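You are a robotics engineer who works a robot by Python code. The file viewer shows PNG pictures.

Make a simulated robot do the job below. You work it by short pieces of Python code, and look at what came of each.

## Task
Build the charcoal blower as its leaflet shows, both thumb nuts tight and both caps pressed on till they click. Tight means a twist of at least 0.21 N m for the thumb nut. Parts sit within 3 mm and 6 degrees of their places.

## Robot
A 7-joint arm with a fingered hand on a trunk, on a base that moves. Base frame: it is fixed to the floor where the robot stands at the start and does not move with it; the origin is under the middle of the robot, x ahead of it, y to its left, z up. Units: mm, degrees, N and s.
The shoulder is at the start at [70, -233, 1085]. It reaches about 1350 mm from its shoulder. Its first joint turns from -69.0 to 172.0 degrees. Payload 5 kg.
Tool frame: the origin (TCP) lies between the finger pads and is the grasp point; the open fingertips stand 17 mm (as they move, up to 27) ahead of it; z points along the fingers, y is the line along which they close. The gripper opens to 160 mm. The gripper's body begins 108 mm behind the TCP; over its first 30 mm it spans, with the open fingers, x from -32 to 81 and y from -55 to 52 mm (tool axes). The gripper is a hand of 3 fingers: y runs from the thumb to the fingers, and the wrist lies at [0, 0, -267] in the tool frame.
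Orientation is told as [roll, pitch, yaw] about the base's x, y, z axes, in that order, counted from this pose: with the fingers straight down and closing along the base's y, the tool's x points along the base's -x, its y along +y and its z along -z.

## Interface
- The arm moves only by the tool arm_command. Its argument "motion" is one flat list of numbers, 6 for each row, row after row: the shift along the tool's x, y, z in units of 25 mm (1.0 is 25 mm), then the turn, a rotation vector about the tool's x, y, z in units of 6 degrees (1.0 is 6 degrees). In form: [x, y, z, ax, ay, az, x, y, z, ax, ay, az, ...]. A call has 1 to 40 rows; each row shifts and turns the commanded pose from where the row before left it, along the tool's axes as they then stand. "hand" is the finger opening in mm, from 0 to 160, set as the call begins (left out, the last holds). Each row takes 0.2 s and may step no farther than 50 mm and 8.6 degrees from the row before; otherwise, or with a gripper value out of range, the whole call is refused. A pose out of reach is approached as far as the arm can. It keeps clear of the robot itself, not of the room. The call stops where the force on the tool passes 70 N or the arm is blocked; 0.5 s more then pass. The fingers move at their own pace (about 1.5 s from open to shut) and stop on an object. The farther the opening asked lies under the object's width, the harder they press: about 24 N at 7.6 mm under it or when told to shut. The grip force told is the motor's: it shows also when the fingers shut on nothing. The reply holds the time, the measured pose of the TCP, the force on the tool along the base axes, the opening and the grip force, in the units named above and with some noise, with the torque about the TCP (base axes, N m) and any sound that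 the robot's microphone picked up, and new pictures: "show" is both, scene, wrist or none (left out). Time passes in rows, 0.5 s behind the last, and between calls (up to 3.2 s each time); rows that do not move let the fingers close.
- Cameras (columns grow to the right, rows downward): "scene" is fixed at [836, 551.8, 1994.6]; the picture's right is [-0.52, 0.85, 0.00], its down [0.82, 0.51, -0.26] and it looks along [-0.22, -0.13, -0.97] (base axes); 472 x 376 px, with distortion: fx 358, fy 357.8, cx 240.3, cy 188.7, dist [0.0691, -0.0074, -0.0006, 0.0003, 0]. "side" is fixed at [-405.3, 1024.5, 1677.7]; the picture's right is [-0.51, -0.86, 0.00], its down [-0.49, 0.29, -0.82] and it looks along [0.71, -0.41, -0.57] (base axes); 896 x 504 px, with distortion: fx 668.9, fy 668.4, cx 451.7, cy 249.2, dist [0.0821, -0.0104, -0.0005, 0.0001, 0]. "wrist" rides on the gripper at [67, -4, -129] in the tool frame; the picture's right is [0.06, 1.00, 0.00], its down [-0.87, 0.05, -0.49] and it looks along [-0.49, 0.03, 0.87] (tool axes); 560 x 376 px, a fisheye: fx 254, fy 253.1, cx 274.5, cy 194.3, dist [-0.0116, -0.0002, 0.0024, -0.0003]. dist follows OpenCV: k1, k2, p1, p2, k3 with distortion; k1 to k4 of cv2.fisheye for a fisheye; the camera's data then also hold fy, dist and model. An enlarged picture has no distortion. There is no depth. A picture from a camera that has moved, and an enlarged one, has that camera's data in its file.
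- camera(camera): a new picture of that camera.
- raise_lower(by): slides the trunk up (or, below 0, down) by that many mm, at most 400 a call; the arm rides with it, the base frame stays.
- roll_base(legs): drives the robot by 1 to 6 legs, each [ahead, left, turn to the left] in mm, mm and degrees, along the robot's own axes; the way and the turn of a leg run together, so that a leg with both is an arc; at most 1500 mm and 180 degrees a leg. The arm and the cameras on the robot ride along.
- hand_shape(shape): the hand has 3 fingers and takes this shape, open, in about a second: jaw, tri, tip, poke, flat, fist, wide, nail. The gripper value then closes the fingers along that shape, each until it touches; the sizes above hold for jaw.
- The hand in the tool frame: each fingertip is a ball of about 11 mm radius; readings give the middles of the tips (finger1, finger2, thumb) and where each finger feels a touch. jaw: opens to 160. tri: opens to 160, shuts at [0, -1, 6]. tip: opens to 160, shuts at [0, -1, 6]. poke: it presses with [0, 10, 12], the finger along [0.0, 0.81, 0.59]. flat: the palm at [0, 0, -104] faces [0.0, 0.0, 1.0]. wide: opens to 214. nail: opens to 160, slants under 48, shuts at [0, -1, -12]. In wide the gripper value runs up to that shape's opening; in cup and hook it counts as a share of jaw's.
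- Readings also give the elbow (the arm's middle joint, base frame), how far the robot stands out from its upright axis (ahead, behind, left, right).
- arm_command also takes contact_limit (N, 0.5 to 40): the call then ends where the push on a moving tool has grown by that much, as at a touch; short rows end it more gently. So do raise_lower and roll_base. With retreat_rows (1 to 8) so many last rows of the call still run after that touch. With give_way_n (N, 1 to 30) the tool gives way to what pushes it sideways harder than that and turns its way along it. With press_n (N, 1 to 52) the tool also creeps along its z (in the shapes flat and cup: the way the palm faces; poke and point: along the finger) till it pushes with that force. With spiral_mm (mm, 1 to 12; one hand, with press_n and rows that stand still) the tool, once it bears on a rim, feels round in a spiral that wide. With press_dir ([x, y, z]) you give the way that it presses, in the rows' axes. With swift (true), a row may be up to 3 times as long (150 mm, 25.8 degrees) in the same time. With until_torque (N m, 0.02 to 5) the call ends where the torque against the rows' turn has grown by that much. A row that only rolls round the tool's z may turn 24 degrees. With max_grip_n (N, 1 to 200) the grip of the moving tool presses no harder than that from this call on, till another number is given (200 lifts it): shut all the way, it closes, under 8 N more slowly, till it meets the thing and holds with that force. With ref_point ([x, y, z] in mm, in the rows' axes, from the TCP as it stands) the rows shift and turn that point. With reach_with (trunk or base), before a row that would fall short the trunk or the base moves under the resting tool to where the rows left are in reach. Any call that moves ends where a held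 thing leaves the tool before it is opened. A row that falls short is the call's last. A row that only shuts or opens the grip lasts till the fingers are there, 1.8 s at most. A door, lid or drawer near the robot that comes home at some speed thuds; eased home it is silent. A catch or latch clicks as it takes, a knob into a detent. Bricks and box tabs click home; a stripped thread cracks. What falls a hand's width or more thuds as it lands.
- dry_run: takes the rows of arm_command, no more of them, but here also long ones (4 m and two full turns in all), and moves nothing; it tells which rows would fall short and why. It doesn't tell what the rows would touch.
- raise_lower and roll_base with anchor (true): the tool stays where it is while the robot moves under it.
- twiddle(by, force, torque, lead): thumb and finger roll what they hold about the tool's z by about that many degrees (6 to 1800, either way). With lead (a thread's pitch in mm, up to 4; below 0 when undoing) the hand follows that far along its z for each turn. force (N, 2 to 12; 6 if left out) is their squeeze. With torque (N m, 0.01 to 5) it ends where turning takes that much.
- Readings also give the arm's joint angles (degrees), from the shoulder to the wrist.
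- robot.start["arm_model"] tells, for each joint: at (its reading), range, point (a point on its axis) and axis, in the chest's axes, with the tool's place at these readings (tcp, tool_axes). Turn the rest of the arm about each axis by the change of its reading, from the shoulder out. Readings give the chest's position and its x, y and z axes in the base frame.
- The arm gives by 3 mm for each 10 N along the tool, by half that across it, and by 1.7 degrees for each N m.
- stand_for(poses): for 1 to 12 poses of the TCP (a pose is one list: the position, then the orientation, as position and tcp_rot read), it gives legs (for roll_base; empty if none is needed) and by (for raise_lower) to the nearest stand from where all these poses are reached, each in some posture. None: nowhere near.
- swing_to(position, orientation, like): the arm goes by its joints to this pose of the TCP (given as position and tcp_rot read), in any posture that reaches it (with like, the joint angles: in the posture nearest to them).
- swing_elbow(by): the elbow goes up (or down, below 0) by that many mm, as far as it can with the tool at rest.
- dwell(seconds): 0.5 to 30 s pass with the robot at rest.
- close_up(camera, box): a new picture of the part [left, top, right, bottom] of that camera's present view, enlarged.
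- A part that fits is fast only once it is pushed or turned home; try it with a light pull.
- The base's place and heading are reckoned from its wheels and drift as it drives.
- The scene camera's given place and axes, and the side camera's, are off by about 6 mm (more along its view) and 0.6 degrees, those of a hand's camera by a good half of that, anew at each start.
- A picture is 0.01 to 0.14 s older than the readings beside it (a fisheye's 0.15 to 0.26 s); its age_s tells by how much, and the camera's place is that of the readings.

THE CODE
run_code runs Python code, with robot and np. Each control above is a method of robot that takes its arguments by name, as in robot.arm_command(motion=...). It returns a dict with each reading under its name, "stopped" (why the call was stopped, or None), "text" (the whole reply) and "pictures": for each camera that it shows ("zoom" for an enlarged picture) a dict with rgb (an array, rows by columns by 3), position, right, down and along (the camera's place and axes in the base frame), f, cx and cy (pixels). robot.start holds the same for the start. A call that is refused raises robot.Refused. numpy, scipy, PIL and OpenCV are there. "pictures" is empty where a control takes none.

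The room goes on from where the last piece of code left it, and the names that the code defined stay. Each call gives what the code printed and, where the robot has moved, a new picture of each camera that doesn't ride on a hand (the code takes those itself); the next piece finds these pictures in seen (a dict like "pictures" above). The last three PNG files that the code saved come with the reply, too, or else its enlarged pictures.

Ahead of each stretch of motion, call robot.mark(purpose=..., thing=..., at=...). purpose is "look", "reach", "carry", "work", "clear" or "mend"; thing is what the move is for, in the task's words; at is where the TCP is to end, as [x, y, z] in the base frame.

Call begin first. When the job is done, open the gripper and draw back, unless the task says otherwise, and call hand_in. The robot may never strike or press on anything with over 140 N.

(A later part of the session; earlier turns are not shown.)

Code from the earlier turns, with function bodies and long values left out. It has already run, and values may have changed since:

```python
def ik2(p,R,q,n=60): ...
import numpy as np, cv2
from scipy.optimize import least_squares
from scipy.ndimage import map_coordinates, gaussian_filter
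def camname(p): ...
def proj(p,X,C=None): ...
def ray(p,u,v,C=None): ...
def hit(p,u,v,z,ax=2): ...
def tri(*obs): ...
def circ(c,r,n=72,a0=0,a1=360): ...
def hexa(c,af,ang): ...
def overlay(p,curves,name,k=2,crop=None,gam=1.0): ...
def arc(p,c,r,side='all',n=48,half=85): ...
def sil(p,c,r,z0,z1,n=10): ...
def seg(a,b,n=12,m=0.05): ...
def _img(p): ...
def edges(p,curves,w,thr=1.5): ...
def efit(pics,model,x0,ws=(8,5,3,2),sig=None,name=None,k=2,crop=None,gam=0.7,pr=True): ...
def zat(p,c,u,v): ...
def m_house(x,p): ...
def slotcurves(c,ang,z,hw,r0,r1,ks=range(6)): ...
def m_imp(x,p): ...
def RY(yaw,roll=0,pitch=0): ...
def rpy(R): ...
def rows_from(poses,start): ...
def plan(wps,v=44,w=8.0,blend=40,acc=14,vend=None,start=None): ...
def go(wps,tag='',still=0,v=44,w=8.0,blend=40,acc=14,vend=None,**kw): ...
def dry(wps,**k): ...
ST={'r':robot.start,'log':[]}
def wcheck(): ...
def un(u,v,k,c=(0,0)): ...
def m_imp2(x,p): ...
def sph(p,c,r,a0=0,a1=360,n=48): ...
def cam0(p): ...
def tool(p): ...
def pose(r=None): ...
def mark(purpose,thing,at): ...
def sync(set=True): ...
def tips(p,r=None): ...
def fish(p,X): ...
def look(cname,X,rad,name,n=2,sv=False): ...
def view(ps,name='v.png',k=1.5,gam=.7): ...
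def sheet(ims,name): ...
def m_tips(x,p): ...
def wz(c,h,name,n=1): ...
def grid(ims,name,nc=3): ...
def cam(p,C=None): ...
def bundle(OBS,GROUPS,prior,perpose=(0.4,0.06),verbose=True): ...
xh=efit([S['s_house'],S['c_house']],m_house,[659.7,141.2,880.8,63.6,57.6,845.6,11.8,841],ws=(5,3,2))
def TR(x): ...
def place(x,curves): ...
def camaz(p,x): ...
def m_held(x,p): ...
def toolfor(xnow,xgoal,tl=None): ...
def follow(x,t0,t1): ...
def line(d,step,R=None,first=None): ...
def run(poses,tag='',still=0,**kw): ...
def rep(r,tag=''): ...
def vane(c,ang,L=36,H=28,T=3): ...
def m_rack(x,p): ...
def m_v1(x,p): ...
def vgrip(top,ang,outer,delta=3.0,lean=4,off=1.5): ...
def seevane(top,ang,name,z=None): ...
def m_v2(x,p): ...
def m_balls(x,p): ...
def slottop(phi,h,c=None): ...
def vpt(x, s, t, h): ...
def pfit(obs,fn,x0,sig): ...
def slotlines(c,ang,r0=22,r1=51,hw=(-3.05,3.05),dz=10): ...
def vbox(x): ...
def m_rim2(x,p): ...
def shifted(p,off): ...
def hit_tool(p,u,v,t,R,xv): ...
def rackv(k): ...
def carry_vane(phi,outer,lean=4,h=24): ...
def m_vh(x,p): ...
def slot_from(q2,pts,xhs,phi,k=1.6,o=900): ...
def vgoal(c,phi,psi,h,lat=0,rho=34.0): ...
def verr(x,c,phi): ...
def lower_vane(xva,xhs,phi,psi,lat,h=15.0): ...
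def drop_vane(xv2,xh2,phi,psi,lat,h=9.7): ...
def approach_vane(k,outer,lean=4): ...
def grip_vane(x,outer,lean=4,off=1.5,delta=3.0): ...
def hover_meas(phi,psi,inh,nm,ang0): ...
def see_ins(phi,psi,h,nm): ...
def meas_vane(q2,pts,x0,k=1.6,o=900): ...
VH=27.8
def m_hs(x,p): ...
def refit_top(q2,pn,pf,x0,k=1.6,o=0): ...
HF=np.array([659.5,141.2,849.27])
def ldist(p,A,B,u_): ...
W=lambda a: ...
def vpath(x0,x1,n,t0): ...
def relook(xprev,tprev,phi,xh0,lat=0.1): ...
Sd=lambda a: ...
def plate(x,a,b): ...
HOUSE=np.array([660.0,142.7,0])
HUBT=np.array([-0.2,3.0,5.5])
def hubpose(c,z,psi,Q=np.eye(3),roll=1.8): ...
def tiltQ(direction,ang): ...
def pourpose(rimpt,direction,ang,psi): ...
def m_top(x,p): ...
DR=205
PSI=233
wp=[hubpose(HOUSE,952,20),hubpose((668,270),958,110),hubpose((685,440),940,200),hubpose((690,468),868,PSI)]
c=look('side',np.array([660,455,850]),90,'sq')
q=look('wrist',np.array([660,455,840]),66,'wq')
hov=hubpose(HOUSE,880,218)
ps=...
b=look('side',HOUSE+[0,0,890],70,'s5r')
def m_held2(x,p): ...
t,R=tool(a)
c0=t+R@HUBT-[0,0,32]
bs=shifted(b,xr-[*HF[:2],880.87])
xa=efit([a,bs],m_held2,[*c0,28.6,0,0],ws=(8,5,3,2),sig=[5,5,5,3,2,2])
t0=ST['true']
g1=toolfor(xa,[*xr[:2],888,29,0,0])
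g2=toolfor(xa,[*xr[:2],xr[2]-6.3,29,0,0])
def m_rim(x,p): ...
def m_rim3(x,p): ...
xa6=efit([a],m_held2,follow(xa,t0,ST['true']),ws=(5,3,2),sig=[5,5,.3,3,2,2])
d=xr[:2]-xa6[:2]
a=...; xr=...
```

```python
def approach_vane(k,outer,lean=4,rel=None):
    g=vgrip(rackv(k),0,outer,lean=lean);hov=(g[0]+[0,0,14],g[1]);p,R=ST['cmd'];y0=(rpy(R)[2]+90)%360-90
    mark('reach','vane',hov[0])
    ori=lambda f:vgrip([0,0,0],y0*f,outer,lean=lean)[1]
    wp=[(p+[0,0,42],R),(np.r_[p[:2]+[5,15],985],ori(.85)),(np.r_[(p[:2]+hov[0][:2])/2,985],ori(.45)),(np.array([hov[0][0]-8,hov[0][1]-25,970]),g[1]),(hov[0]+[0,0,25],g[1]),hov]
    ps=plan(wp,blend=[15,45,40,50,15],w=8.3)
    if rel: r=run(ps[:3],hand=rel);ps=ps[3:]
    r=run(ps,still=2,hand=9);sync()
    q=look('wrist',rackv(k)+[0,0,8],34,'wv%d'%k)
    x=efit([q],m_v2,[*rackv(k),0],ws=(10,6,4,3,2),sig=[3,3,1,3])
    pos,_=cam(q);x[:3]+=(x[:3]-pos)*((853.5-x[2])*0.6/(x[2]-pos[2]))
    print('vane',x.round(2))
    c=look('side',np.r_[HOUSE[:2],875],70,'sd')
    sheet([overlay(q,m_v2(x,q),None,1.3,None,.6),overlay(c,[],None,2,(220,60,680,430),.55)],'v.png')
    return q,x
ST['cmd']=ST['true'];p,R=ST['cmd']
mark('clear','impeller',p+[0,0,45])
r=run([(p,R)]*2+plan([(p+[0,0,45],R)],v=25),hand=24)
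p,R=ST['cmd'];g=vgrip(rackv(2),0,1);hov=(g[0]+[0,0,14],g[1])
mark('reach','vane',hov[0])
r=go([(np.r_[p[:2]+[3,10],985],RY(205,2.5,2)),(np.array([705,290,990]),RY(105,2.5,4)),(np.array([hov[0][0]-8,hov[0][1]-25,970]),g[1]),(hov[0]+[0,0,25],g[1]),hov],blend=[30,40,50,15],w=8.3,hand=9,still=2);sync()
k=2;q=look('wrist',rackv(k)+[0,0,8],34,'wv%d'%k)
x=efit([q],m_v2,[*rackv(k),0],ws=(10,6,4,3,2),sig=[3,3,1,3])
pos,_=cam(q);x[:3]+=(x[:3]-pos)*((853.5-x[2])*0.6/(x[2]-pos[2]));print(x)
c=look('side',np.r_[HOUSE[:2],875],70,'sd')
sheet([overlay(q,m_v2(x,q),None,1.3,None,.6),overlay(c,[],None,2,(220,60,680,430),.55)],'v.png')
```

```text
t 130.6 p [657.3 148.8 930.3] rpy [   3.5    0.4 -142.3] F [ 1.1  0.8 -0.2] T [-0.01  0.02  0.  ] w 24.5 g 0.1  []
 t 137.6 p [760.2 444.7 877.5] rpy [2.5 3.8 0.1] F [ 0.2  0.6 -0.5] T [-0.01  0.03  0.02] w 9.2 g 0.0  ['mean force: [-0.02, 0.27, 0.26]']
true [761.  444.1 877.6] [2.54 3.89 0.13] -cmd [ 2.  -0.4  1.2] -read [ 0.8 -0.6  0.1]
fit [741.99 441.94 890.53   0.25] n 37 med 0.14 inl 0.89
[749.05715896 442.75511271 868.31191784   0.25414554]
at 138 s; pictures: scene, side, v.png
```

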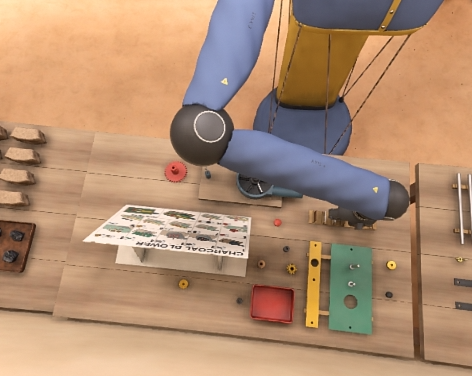

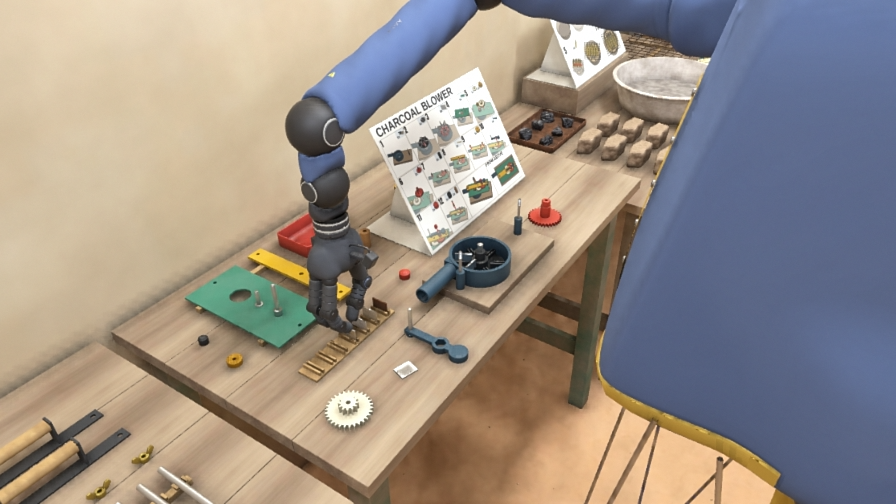

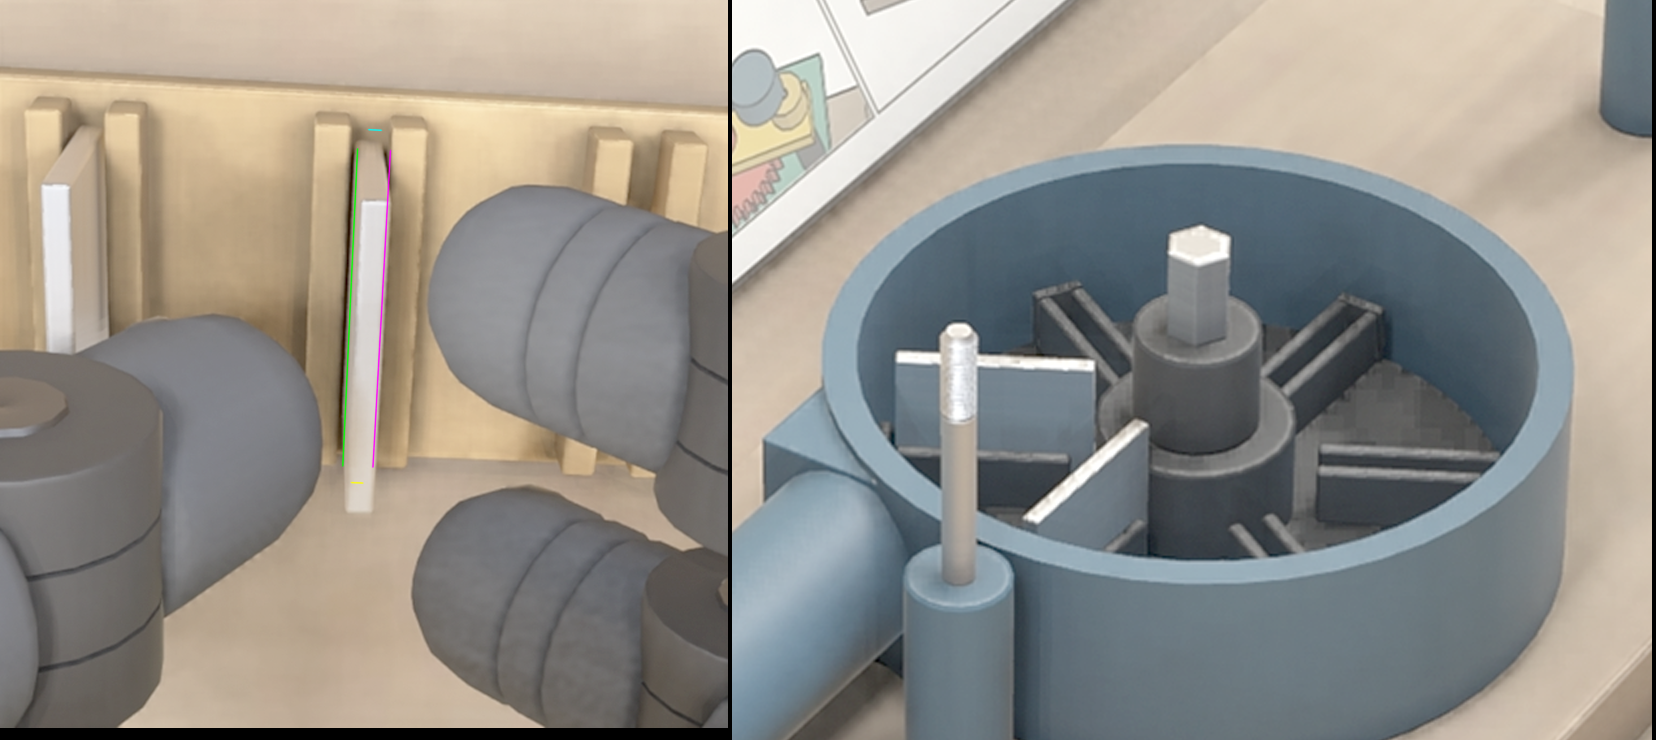

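```python
def efit(pics,model,x0,ws=(8,5,3,2),sig=None,name=None,k=2,crop=None,gam=0.7,pr=True):
    x=np.array(x0,float);x0=x.copy();sig=np.full(len(x),20.) if sig is None else np.array(sig,float)
    for w in ws:
        E=[edges(p,model(x,p),w) for p in pics];sc=max(0.7,w/4)
        def raw(y): return np.concatenate([((proj(p,c)-e)*nn).sum(1)*wt for p,Ep in zip(pics,E) for c,(e,nn,wt) in zip(model(y,p),Ep)])
        def f(y):
            r=raw(y);return np.r_[np.sign(r)*sc*np.sqrt(np.log1p((r/sc)**2)),(y-x0)/sig]
        x=least_squares(f,x,max_nfev=25).x
    r=raw(x);r=r[r!=0]
    if pr: print('fit',x.round(2),'n',len(r),'med',np.median(np.abs(r)).round(2),'inl',(np.abs(r)<1).mean().round(2))
    if name: sheet([overlay(p,model(x,p),None,k,(crop[i] if crop else None),gam) for i,p in enumerate(pics)],name)
    return x
def fit_rackvane(q,k):
    best=None
    for dv in(-1.5,0,1.5):
        for du in(-1,1):
            x=efit([q],m_v2,[*(rackv(k)+[du,dv,-.3]),0],ws=(6,4,3,2),sig=[2,2,.4,1],pr=False)
            im=_img(q).mean(-1);f=vane(x[:3],x[3],33.7,28,2.9)
            a=proj(q,np.concatenate([seg(f(-1,t,0),f(1,t,0),30,.02) for t in(-.7,0,.7)]))
            b=proj(q,np.concatenate([seg(f(-1,t,0),f(1,t,0),30,.02) for t in(-1.4,1.4)]+[seg(f(s*1.04,-1,0),f(s*1.04,1,0),10) for s in(-1,1)]))
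            sc=map_coordinates(im,a.T[::-1],order=1).mean()-map_coordinates(im,b.T[::-1],order=1).mean()
            if best is None or sc>best[0]: best=(sc,x)
    print('vane',best[1].round(2),round(best[0],1));return best[1]
x=fit_rackvane(q,2);A=hit(q,*un(375,202,1.3),853.5);B=hit(q,*un(359,511,1.3),853.5);print((A+B)/2,np.linalg.norm(A-B))
assert np.linalg.norm((A+B)/2-x[:3])<0.8
inh=grip_vane(x,+1,delta=1.8)
def carry_vane(phi,outer,lean=4,h=24,delta=1.8):
    psi=phi-180 if outer>0 else phi
    psi=(psi+90)%360-90
    p,R=ST['cmd'];hov=vgrip(slottop(phi,h),psi,outer,delta,lean);ori=lambda f:vgrip([0,0,0],psi*f,outer,lean=lean)[1]
    mark('carry','vane',hov[0])
    wp=[(p+[0,0,25],R),(np.array([p[0]-15,p[1]-40,985]),ori(.2)),(np.r_[(p[:2]+hov[0][:2])/2,995],ori(.6)),(np.r_[hov[0][:2]+[0,12],990],hov[1]),(hov[0]+[0,0,35],hov[1]),hov]
    r=go(wp,blend=[10,60,40,45,20],acc=9,w=8.3,still=2);sync()
    return psi
if 'touch' in ST['r']:
    phi=329.1;psi=carry_vane(phi,+1)
    q,q2,xhs,xva=hover_meas(phi,psi,inh,'w19',29.1)
```

```text
vane [758.96 443.78 853.46   0.03] 55.6
[758.96543848 443.73399491 853.5       ] 33.519033523422905
 t 138.8 p [758.7 446.6 860.2] rpy [ 2.6  3.9 -0.3] F [ 0.1  0.6 -0.6] T [ 0.05 -0.01 -0.02] w 9.2 g 0.1  []
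 t 140.0 p [758.6 446.7 860.3] rpy [ 2.6  3.9 -0.3] F [ 0.3 -0.4 -0.4] T [ 0.01  0.02 -0.03] w 2.2 g 6.1  ['mean force: [0.11, 0.24, 0.17]', 'touch: [[14.9, 0.2, 7.6], [-14.9, 1.3, 4.1], [0.9, -1.5, 5.1]]']
planned vane top in tool [ 1.1 -0.6  7.5]
 t 145.7 p [685.1 126.1 907.5] rpy [  2.5   3.9 148.7] F [0.5 0.4 0.2] T [ 0.01 -0.02  0.02] w 0.7 g 5.4  ['mean force: [0.18, 0.2, -0.23]', 'touch: [[15.1, -0.4, 7.1], [-16.0, 1.7, 4.9], [-0.2, -2.4, 5.7]]']
true [685.  124.6 908. ] [  2.37   3.78 148.75] -cmd [-2.5 -0.6 -0.5] -read [-0.1 -1.5  0.5]
fit [660.91 143.98 849.72  29.15] n 165 med 0.46 inl 0.82
at 146 s; pictures: scene, side, v.png
```

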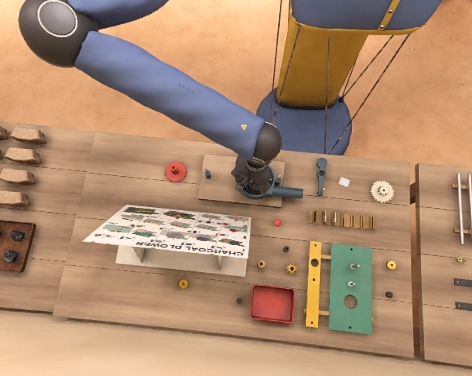

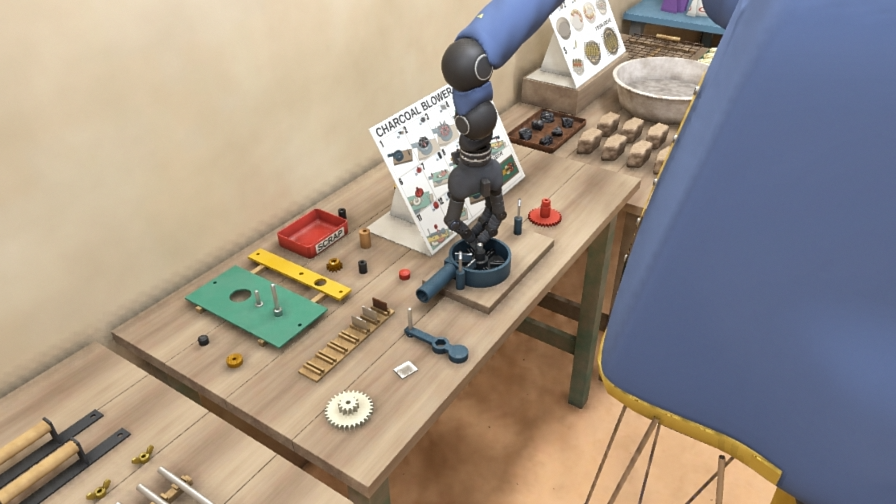

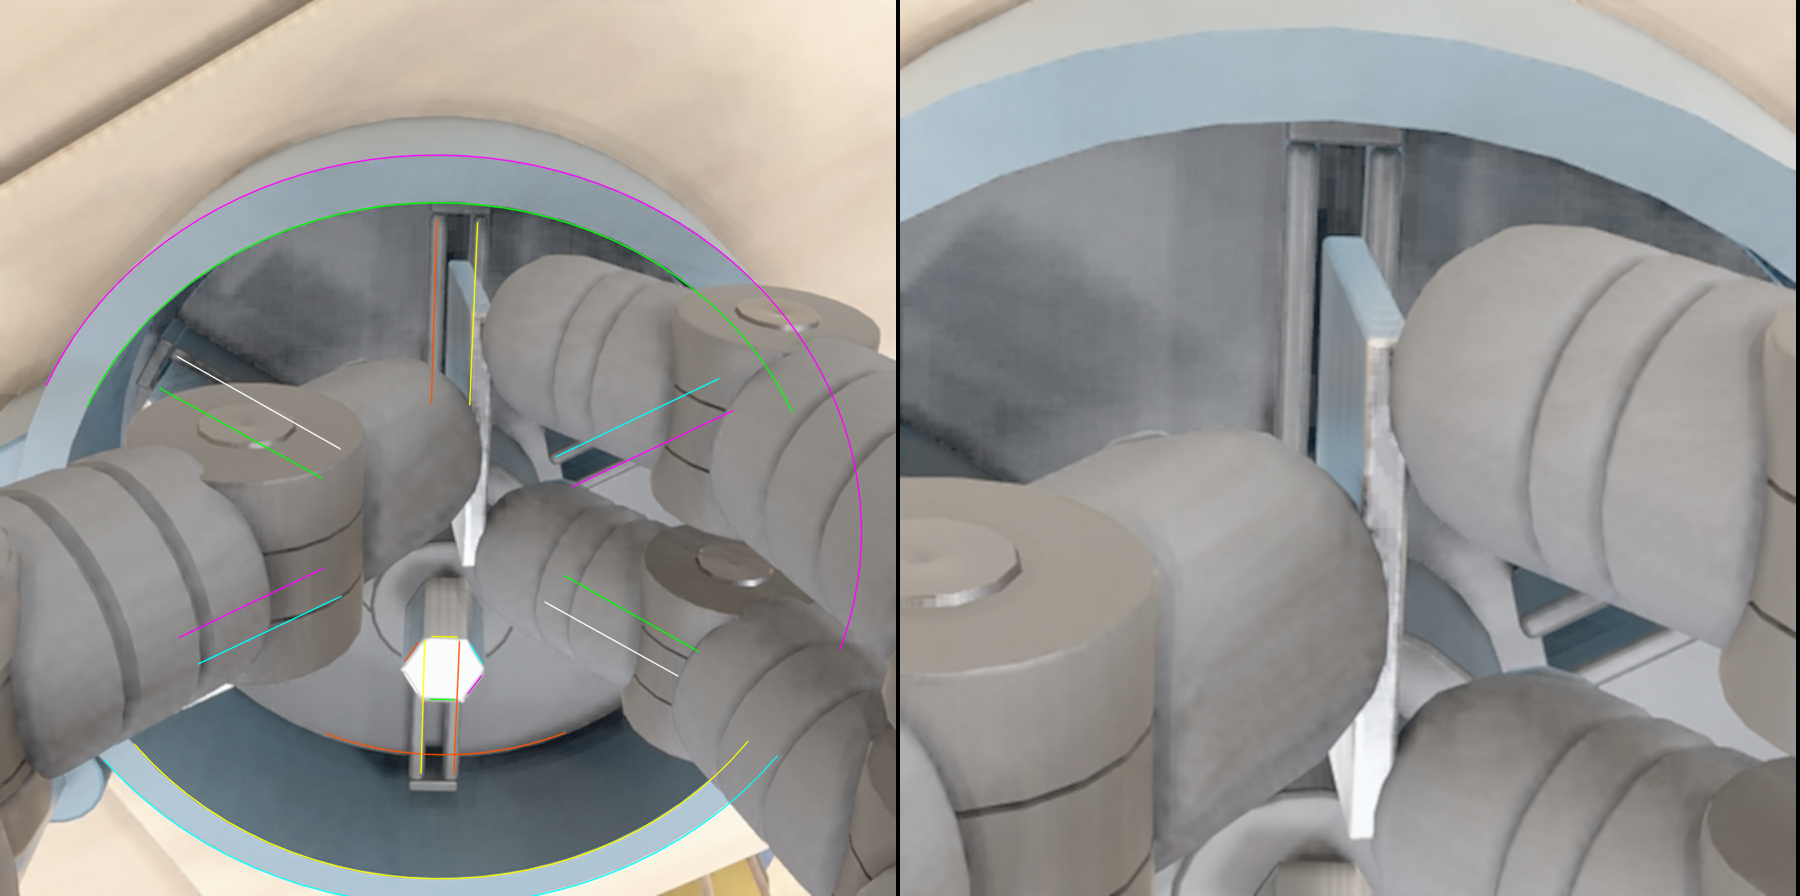

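```python
t,R=tool(q2);xva[:3]=t+R@[1.1,0,6.5]
xva=meas_vane(q2,[(1368,340),(1323,237),(1362,238),(1352,837)],xva)
slot_from(q2,[(1302,149),(1384,151),(1294,430)],xhs,329.1);slot_from(q,[(417,777),(449,778)],xhs,329.1,o=0)
verr(xva,xhs,329.1)
d=np.array([np.cos(np.radians(329.1)),np.sin(np.radians(329.1))]);print('end wall',(hit(q2,*un(1343-900,142,1.6),xhs[2]+11.5)-xhs[:3])[:2]@d)
g=toolfor(xva,vgoal(xhs,329.1,149.1,10,0));print(rpy(g[1]))
```

```text
vane [686.27 124.74 901.6  149.56   5.57  -2.42] [-0.   0.5 -0.2 -0.2  0.3 -0.4 -0.  -0.   0.   0.4 -0.1  0.1 -1.2 -1.1]
 in tool [ 0.6 -1.1  6.5]
[(51.48, 2.78), (51.63, -3.4), (29.39, 2.75)]
[(-51.93, 3.63), (-52.01, -2.34)]
 bottom end: radial 48.10 lateral -0.39 h 24.02
 bottom end: radial 14.41 lateral -0.75 h 24.45
end wall 52.24917426452466
[  8.40249649   4.58518709 148.6091777 ]
at 146 s; pictures: none, as the robot has not moved
```

```python
def relook2(xprev,tprev,phi,psi,xh0,lat,h):
    q,q2=see_ins(phi,psi,h,'wl')
    xh2=efit([q],m_hs,xh0,ws=(8,6,4,3,2),sig=[2,2,1.5,.3]);xv2=follow(xprev,tprev,tool(q));verr(xv2,xh2,phi)
    sl=slotlines(xh2,phi,dz=11,hw=(lat-3.1,lat+3.1))
    sheet([overlay(q2,[],None,1.6,None,.55),overlay(q2,vbox(xv2)+sl,None,1.6,None,.55)],'v.png')
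    return q,q2,xh2,xv2
def lower_vane(xva,xhs,phi,psi,lat,h=14.5,rho=34.9):
    t0=ST['cmd']=ST['true'];h0=xva[2]-VH-xhs[2]
    xg=np.array(vgoal(xhs,phi,psi,22.5,lat,rho));x0=np.array(xva);x0[3]=xg[3]+(x0[3]-xg[3]+180)%360-180
    ps=vpath(x0,xg,3,t0)+[toolfor(xva,vgoal(xhs,phi,psi,hh,lat,rho)) for hh in(21,19,17,h)]
    mark('carry','vane',ps[-1][0])
    r=run(ps,still=1,contact_limit=2);sync()
    return relook2(xva,t0,phi,psi,xhs,lat,h)
phi,lat=328.57,0.17
q,q2,xh2,xv2=lower_vane(xva,xhs,phi,phi-180,lat)
```

```text
t 147.5 p [689.4 127.9 897.6] rpy [  8.8   4.8 148.3] F [ 0.5  0.3 -0.8] T [-0.02 -0.    0.  ] w 0.7 g 5.4  ['touch: [[15.0, -0.3, 6.5], [-15.3, 1.0, 4.0], [0.4, -1.5, 5.7]]']
true [688.1 126.8 897.2] [  8.75   4.82 148.41] -cmd [-1.7  0.4 -1.3] -read [-1.4 -1.1 -0.4]
fit [659.79 143.41 846.95  29.15] n 156 med 0.25 inl 0.78
 bottom end: radial 50.93 lateral 0.58 h 16.07
 bottom end: radial 17.23 lateral 0.40 h 15.94
at 148 s; pictures: scene, side, v.png
```

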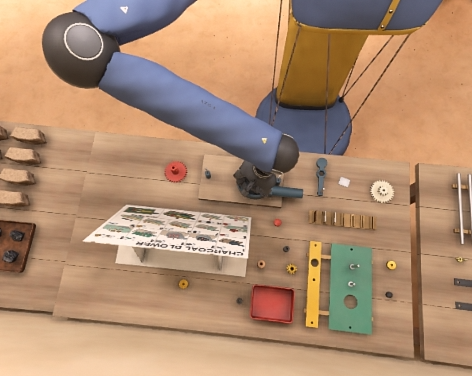

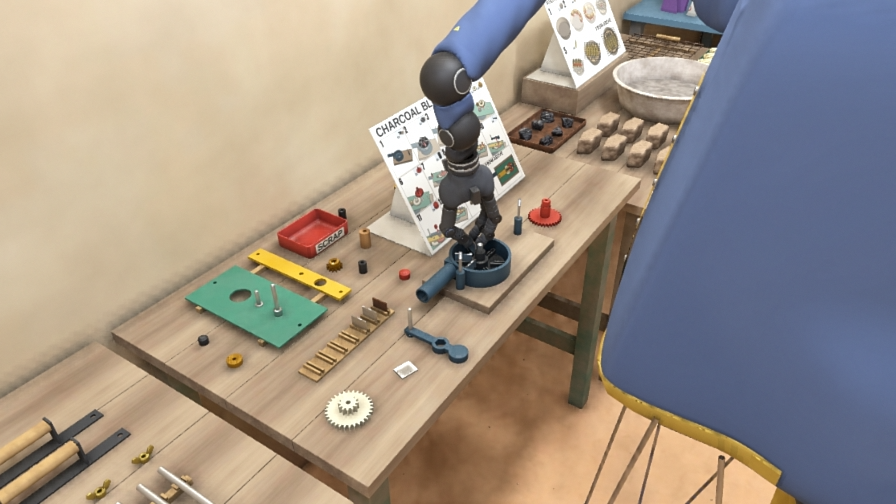

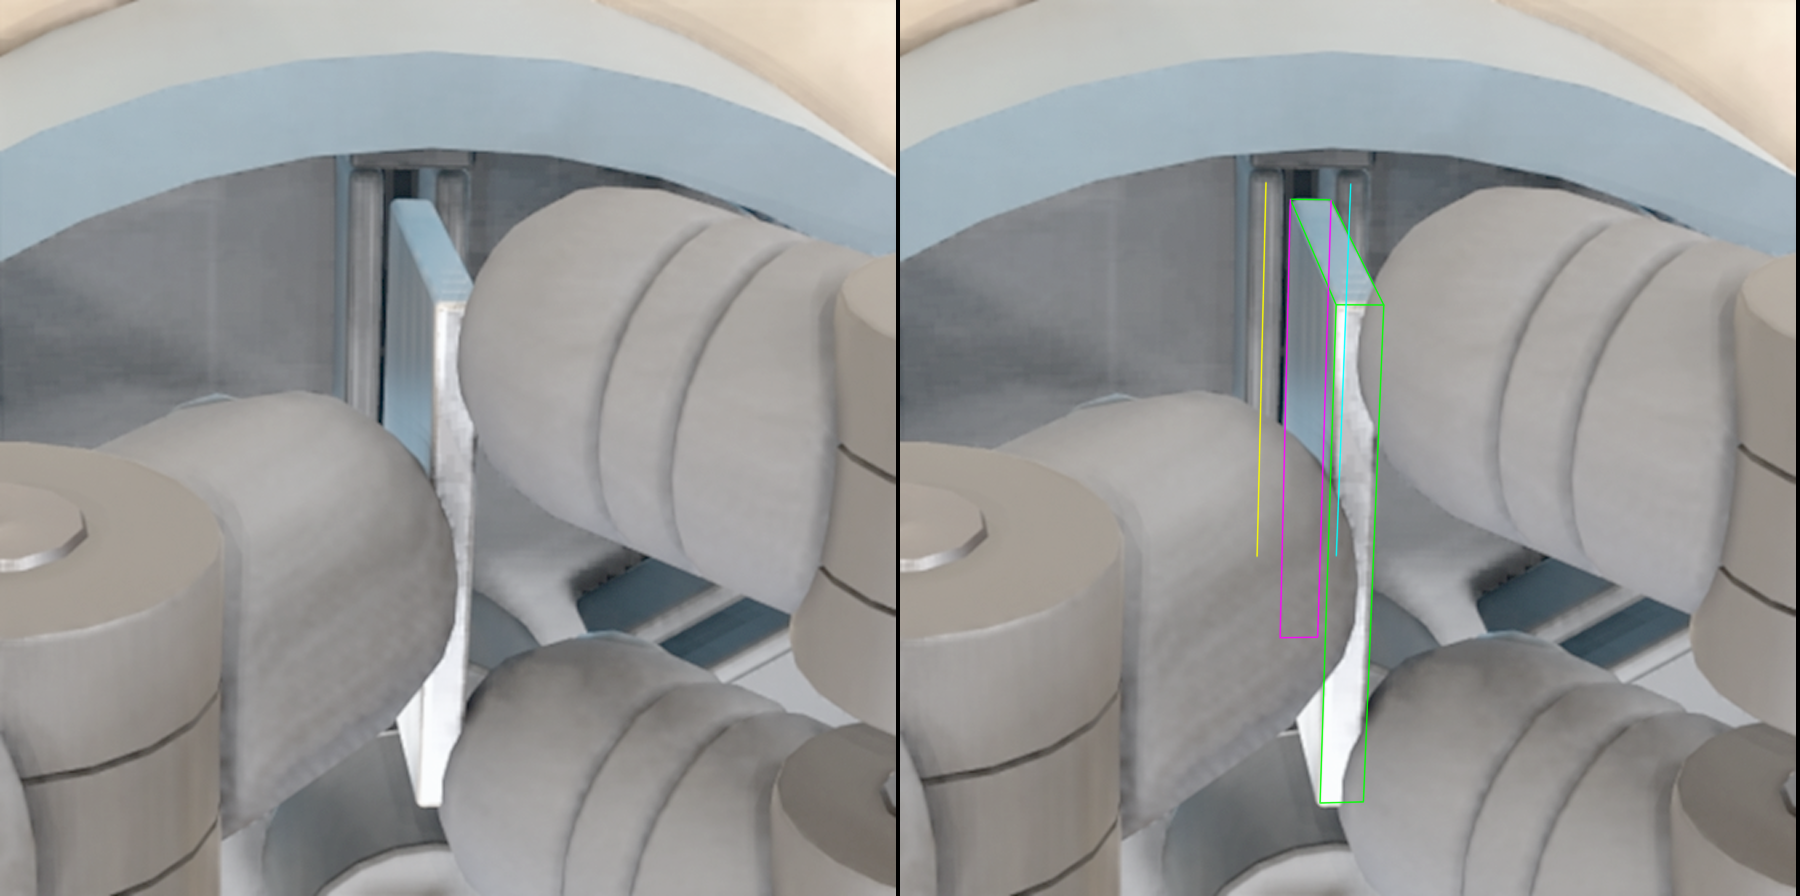

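```python
def drop_vane(xv2,xh2,phi,psi,lat,h=10.5,rho=34.3):
    ST['cmd']=ST['true'];p,R=ST['cmd']
    g=toolfor(xv2,vgoal(xh2,phi,psi,h,lat,rho));d=g[0]-p
    mark('carry','vane',g[0])
    ps=[(p+d*[1,1,s],g[1]) for s in(.25,.5,.7,.85,1)]
    r=run(ps,contact_limit=2.5,still=1);t0=ST['true'];sync(False)
    q,q2,xh3,xv3=relook2(xv2,t0,phi,psi,xh2,lat,h)
    X=(vpt(xv3,1,0,VH)+vpt(xv3,-1,0,VH))/2-xh3[:3];a=np.radians(phi);e_lat=X[:2]@[-np.sin(a),np.cos(a)]-lat;e_r=X[:2]@[np.cos(a),np.sin(a)]
    if abs(e_lat)<0.8 and 33.4<e_r<35.1 and X[2]<12.2 and 'touch' in ST['r']:
        mark('clear','vane',g[0]);r=run([],still=1,hand=max(6,ST['r']['grip_width']+4.5))
        c=look('side',np.r_[HOUSE[:2],875],70,'sd');qq=look('wrist',slottop(phi,0)+[0,0,-5],35,'wd')
        sheet([overlay(qq,[],None,1.5,None,.55),overlay(c,[],None,2.2,(250,60,640,430),.55)],'o1.png')
    else: print('NOT released',e_lat,e_r,X[2])
    return xh3,xv3
xh3,xv3=drop_vane(xv2,xh2,phi,phi-180,lat)
```

```text
t 148.9 p [689.4 128.3 892.2] rpy [  8.3   4.4 147.9] F [-0.5  0.3 -0.2] T [ 0.01  0.02 -0.02] w 0.7 g 6.3  ['touch: [[14.6, -0.1, 7.1], [-14.7, 1.3, 4.3], [0.1, -1.8, 5.3]]']
true [688.6 125.8 893.1] [  8.28   4.4  147.75] -cmd [ 0.5 -0.3  1.3] -read [-0.8 -2.5  0.9]
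fit [660.1  143.1  849.5   29.15] n 147 med 0.49 inl 0.79
 bottom end: radial 51.21 lateral 0.20 h 9.22
 bottom end: radial 17.51 lateral 0.39 h 9.33
 t 149.9 p [689.3 128.4 892.4] rpy [  8.3   4.4 147.9] F [-0.4 -0.3 -0.1] T [ 0.02 -0.01  0.01] w 5.6 g 0.2  ['mean force: [-0.2, 0.06, -0.15]', 'touch: [[21.1, 13.5, 17.4], -, -]']
at 150 s; pictures: scene, side, v.png, o1.png
```

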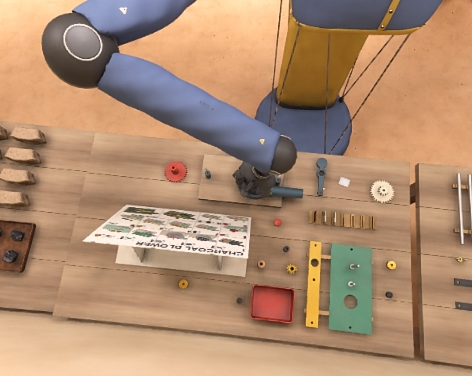

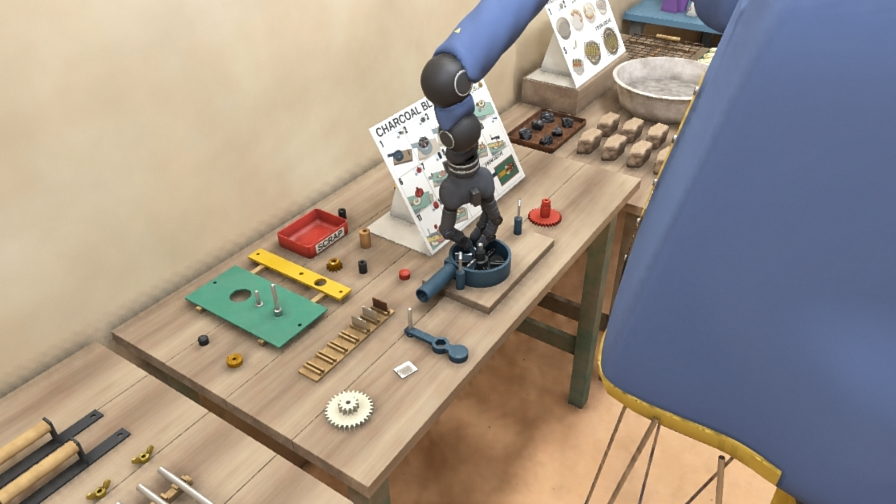

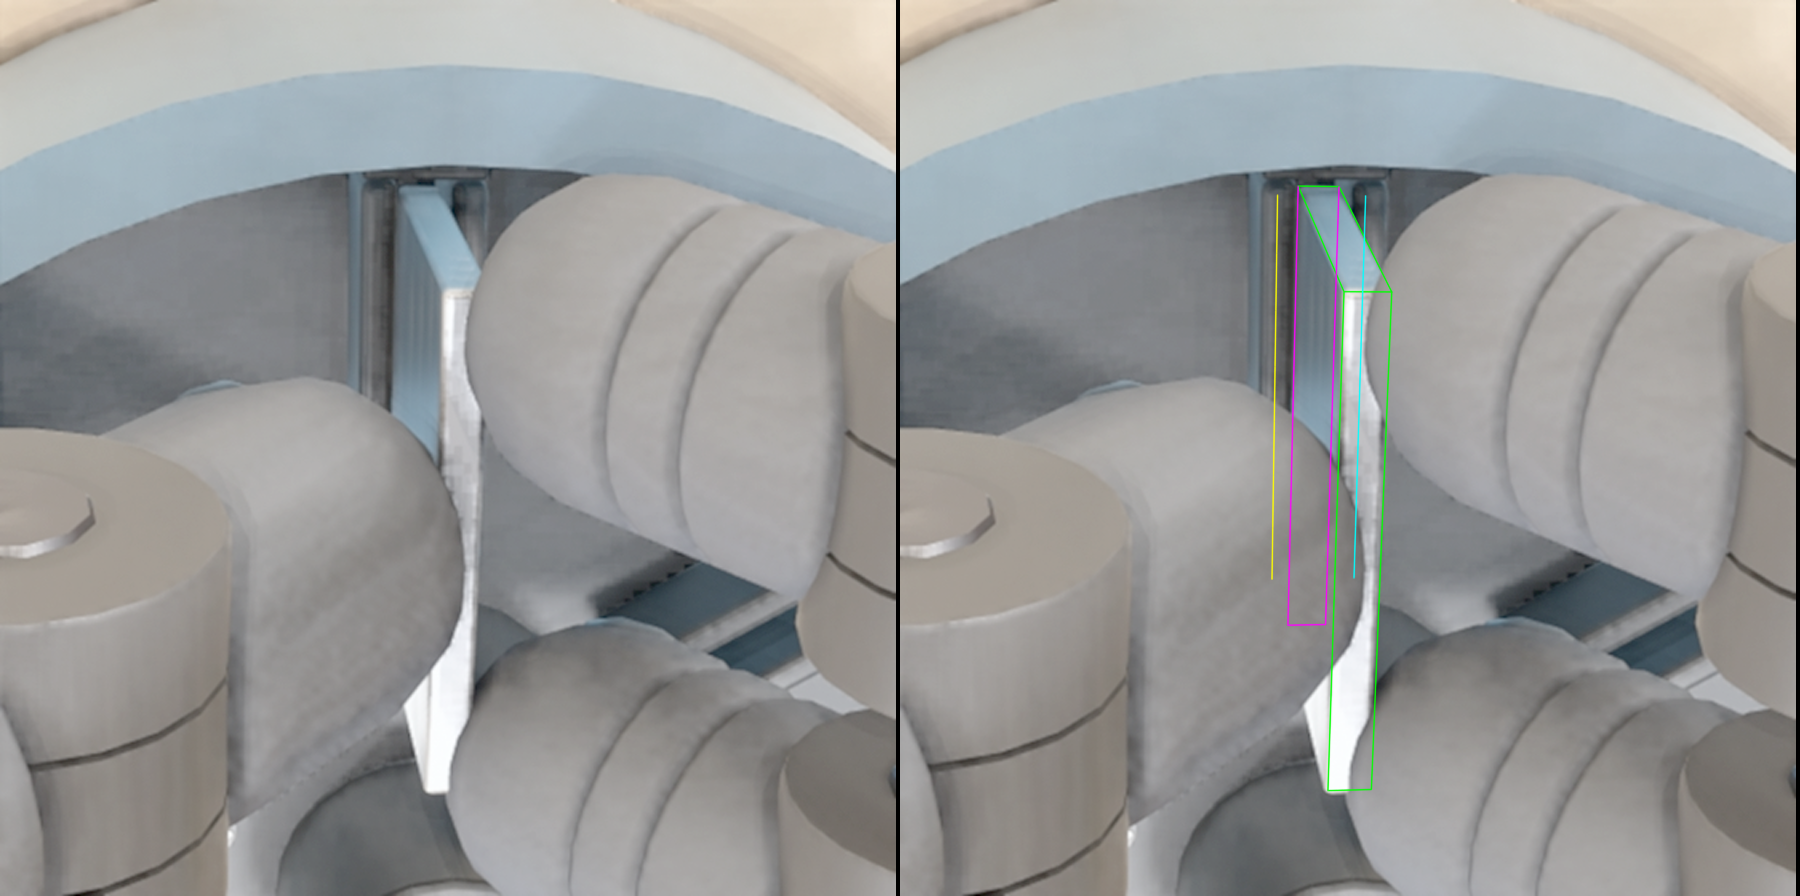

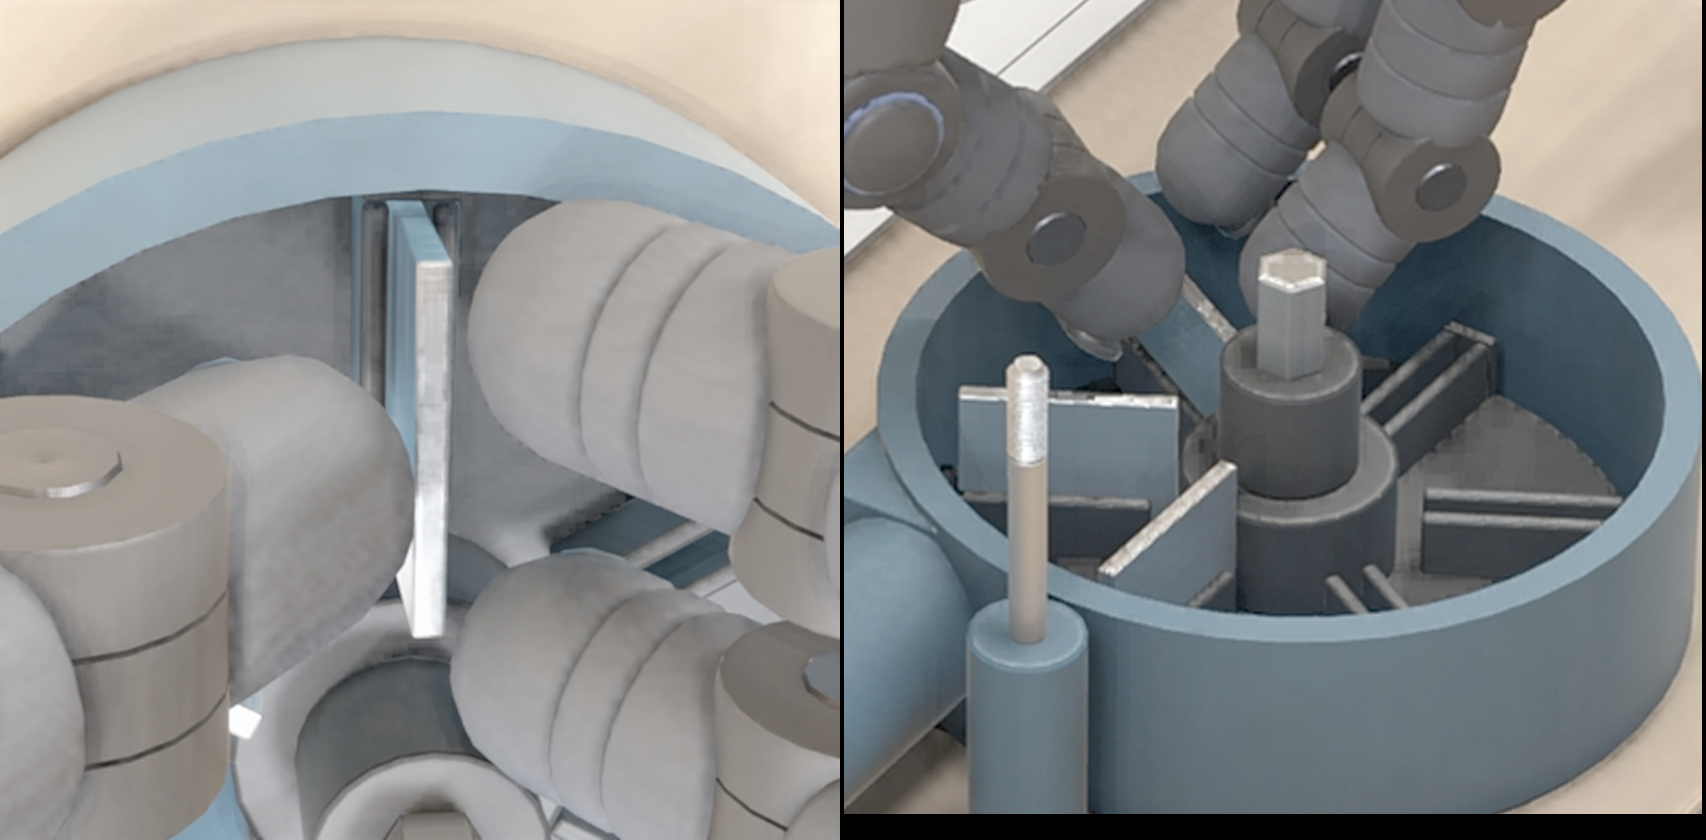

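```python
def approach_vane(k,outer,lean=4):
    g=vgrip(rackv(k),0,outer,lean=lean);hov=(g[0]+[0,0,13],g[1]);p,R=ST['cmd'];y0=(rpy(R)[2]+90)%360-90
    mark('reach','vane',hov[0])
    ori=lambda f:vgrip([0,0,0],y0*f,outer,lean=lean)[1]
    wp=[(p+[0,0,42],R),(np.r_[p[:2]+[5,15],985],ori(.85)),(np.r_[(p[:2]+hov[0][:2])/2,985],ori(.45)),(np.array([hov[0][0]-8,hov[0][1]-25,970]),g[1]),(hov[0]+[0,0,25],g[1]),hov]
    ps=plan(wp,blend=[15,45,40,50,15],w=8.3)
    r=run(ps,still=2,hand=9);sync()
    q=look('wrist',rackv(k)+[0,0,8],34,'wv%d'%k);x=fit_rackvane(q,k)
    c=look('side',np.r_[HOUSE[:2],875],70,'sd')
    sheet([overlay(q,m_v2(x,q),None,1.3,None,.6),overlay(c,[],None,2,(220,60,680,430),.55)],'o1.png')
    return q,x
q,x=approach_vane(1,+1)
```

```text
t 155.5 p [762.3 414.8 878.9] rpy [ 2.8  4.1 -0.4] F [-0.5  0.7 -0.6] T [-0.02 -0.01 -0.01] w 9.7 g 0.2  ['mean force: [0.02, 0.55, 0.01]']
true [761.8 414.5 878.1] [ 2.87  4.07 -0.37] -cmd [2.6 0.8 2.7] -read [-0.6 -0.3 -0.8]
vane [757.79 413.36 853.39  -0.01] 57.7
at 156 s; pictures: scene, side, o1.png
```

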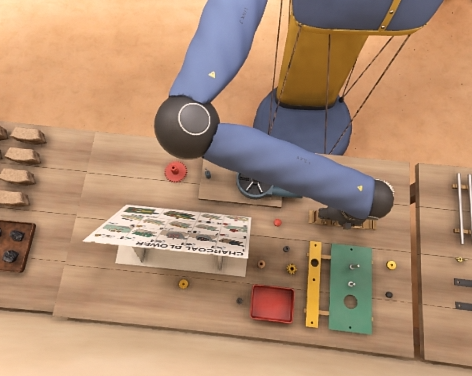

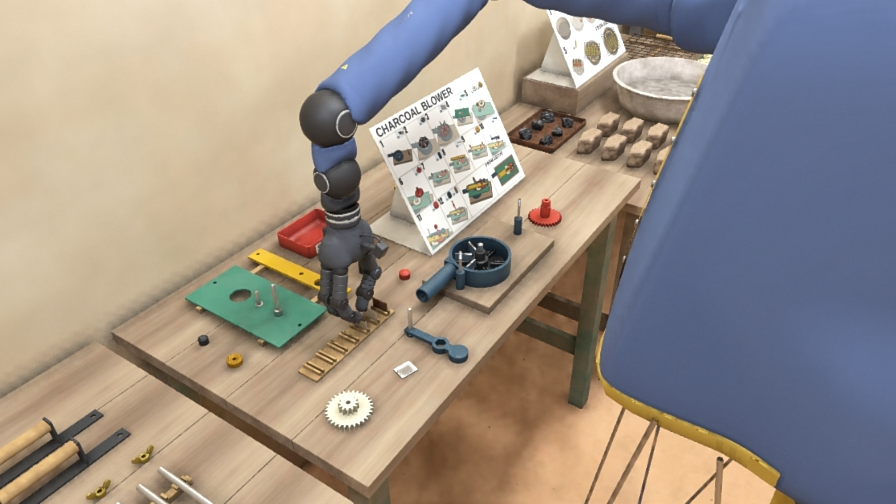

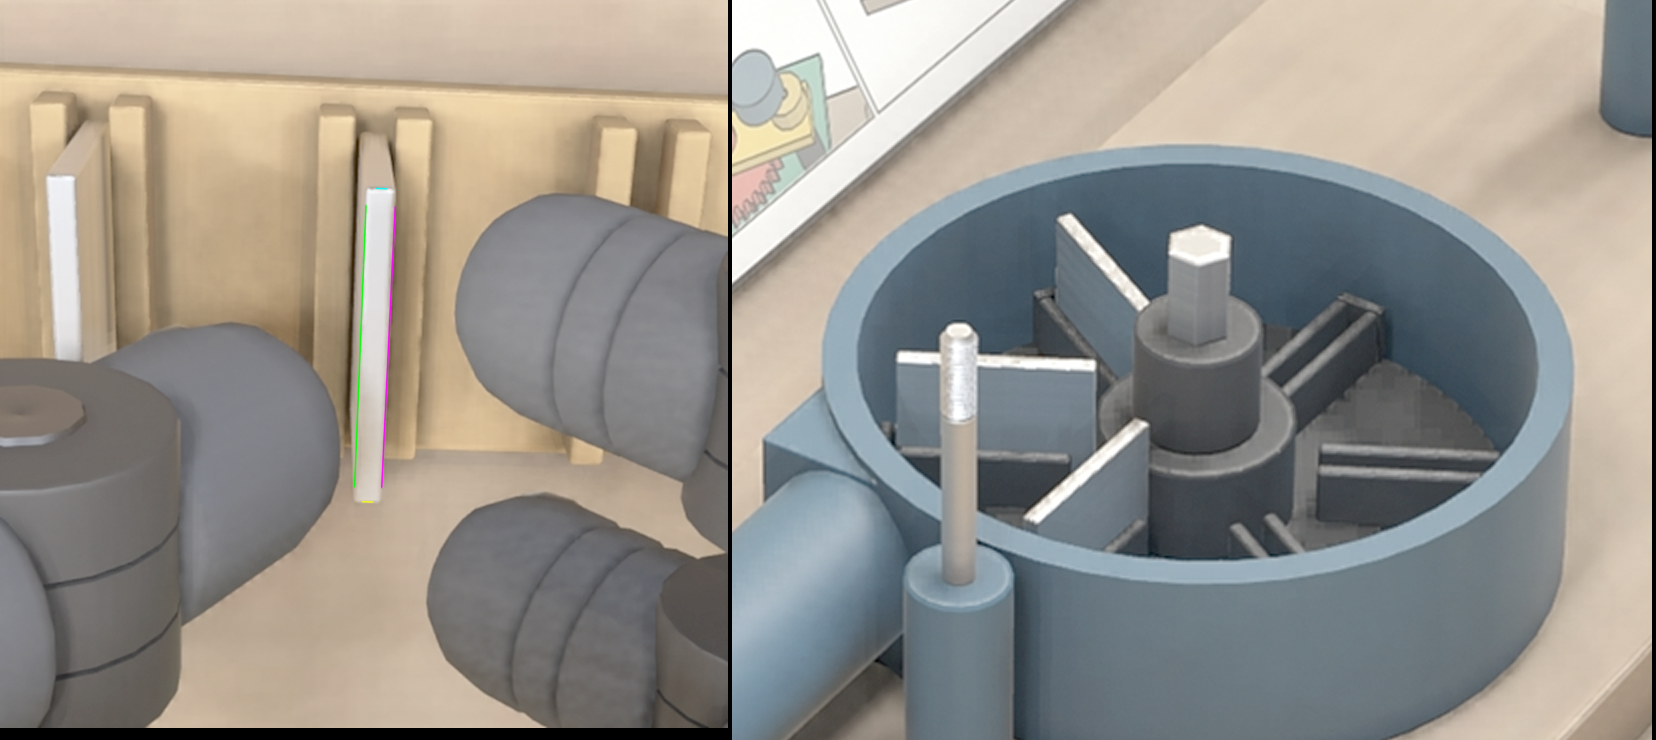

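```python
inh=grip_vane(x,+1,delta=2.3)
if 'touch' in ST['r']:
    phi=268.7;psi=carry_vane(phi,+1,delta=2.3)
    q,q2,xhs,xva=hover_meas(phi,psi,inh,'w20',28.8)
```

```text
t 156.6 p [758.7 413.3 861.8] rpy [2.4 4.1 0.1] F [0.  0.1 0.7] T [ 0.04 -0.02  0.01] w 9.7 g 0.0  []
 t 157.8 p [759.1 413.5 861.5] rpy [2.4 4.1 0.1] F [-0.6  0.2 -0.4] T [ 0.   -0.02  0.01] w 0.0 g 5.9  ['mean force: [0.14, -0.05, 0.27]', 'touch: [[14.5, 1.3, 7.5], [-15.0, 0.2, 6.1], [0.2, -2.7, 7.2]]']
planned vane top in tool [ 1.  -0.6  8. ]
 t 162.1 p [658.2 110.2 908.7] rpy [ 2.4  4.3 88.7] F [-0.2 -0.4  1.3] T [ 0.   -0.01 -0.02] w 0.0 g 5.8  ['mean force: [0.5, -0.19, -0.68]', 'touch: [[14.5, 0.4, 7.9], [-15.3, -0.4, 8.4], [0.3, -1.4, 6.5]]']
true [657.2 110.1 909.8] [ 2.33  4.26 88.77] -cmd [-1.1 -0.1  0.8] -read [-0.9 -0.1  1.1]
fit [660.16 144.1  850.22  28.35] n 159 med 0.27 inl 0.82
at 162 s; pictures: scene, side, v.png
```

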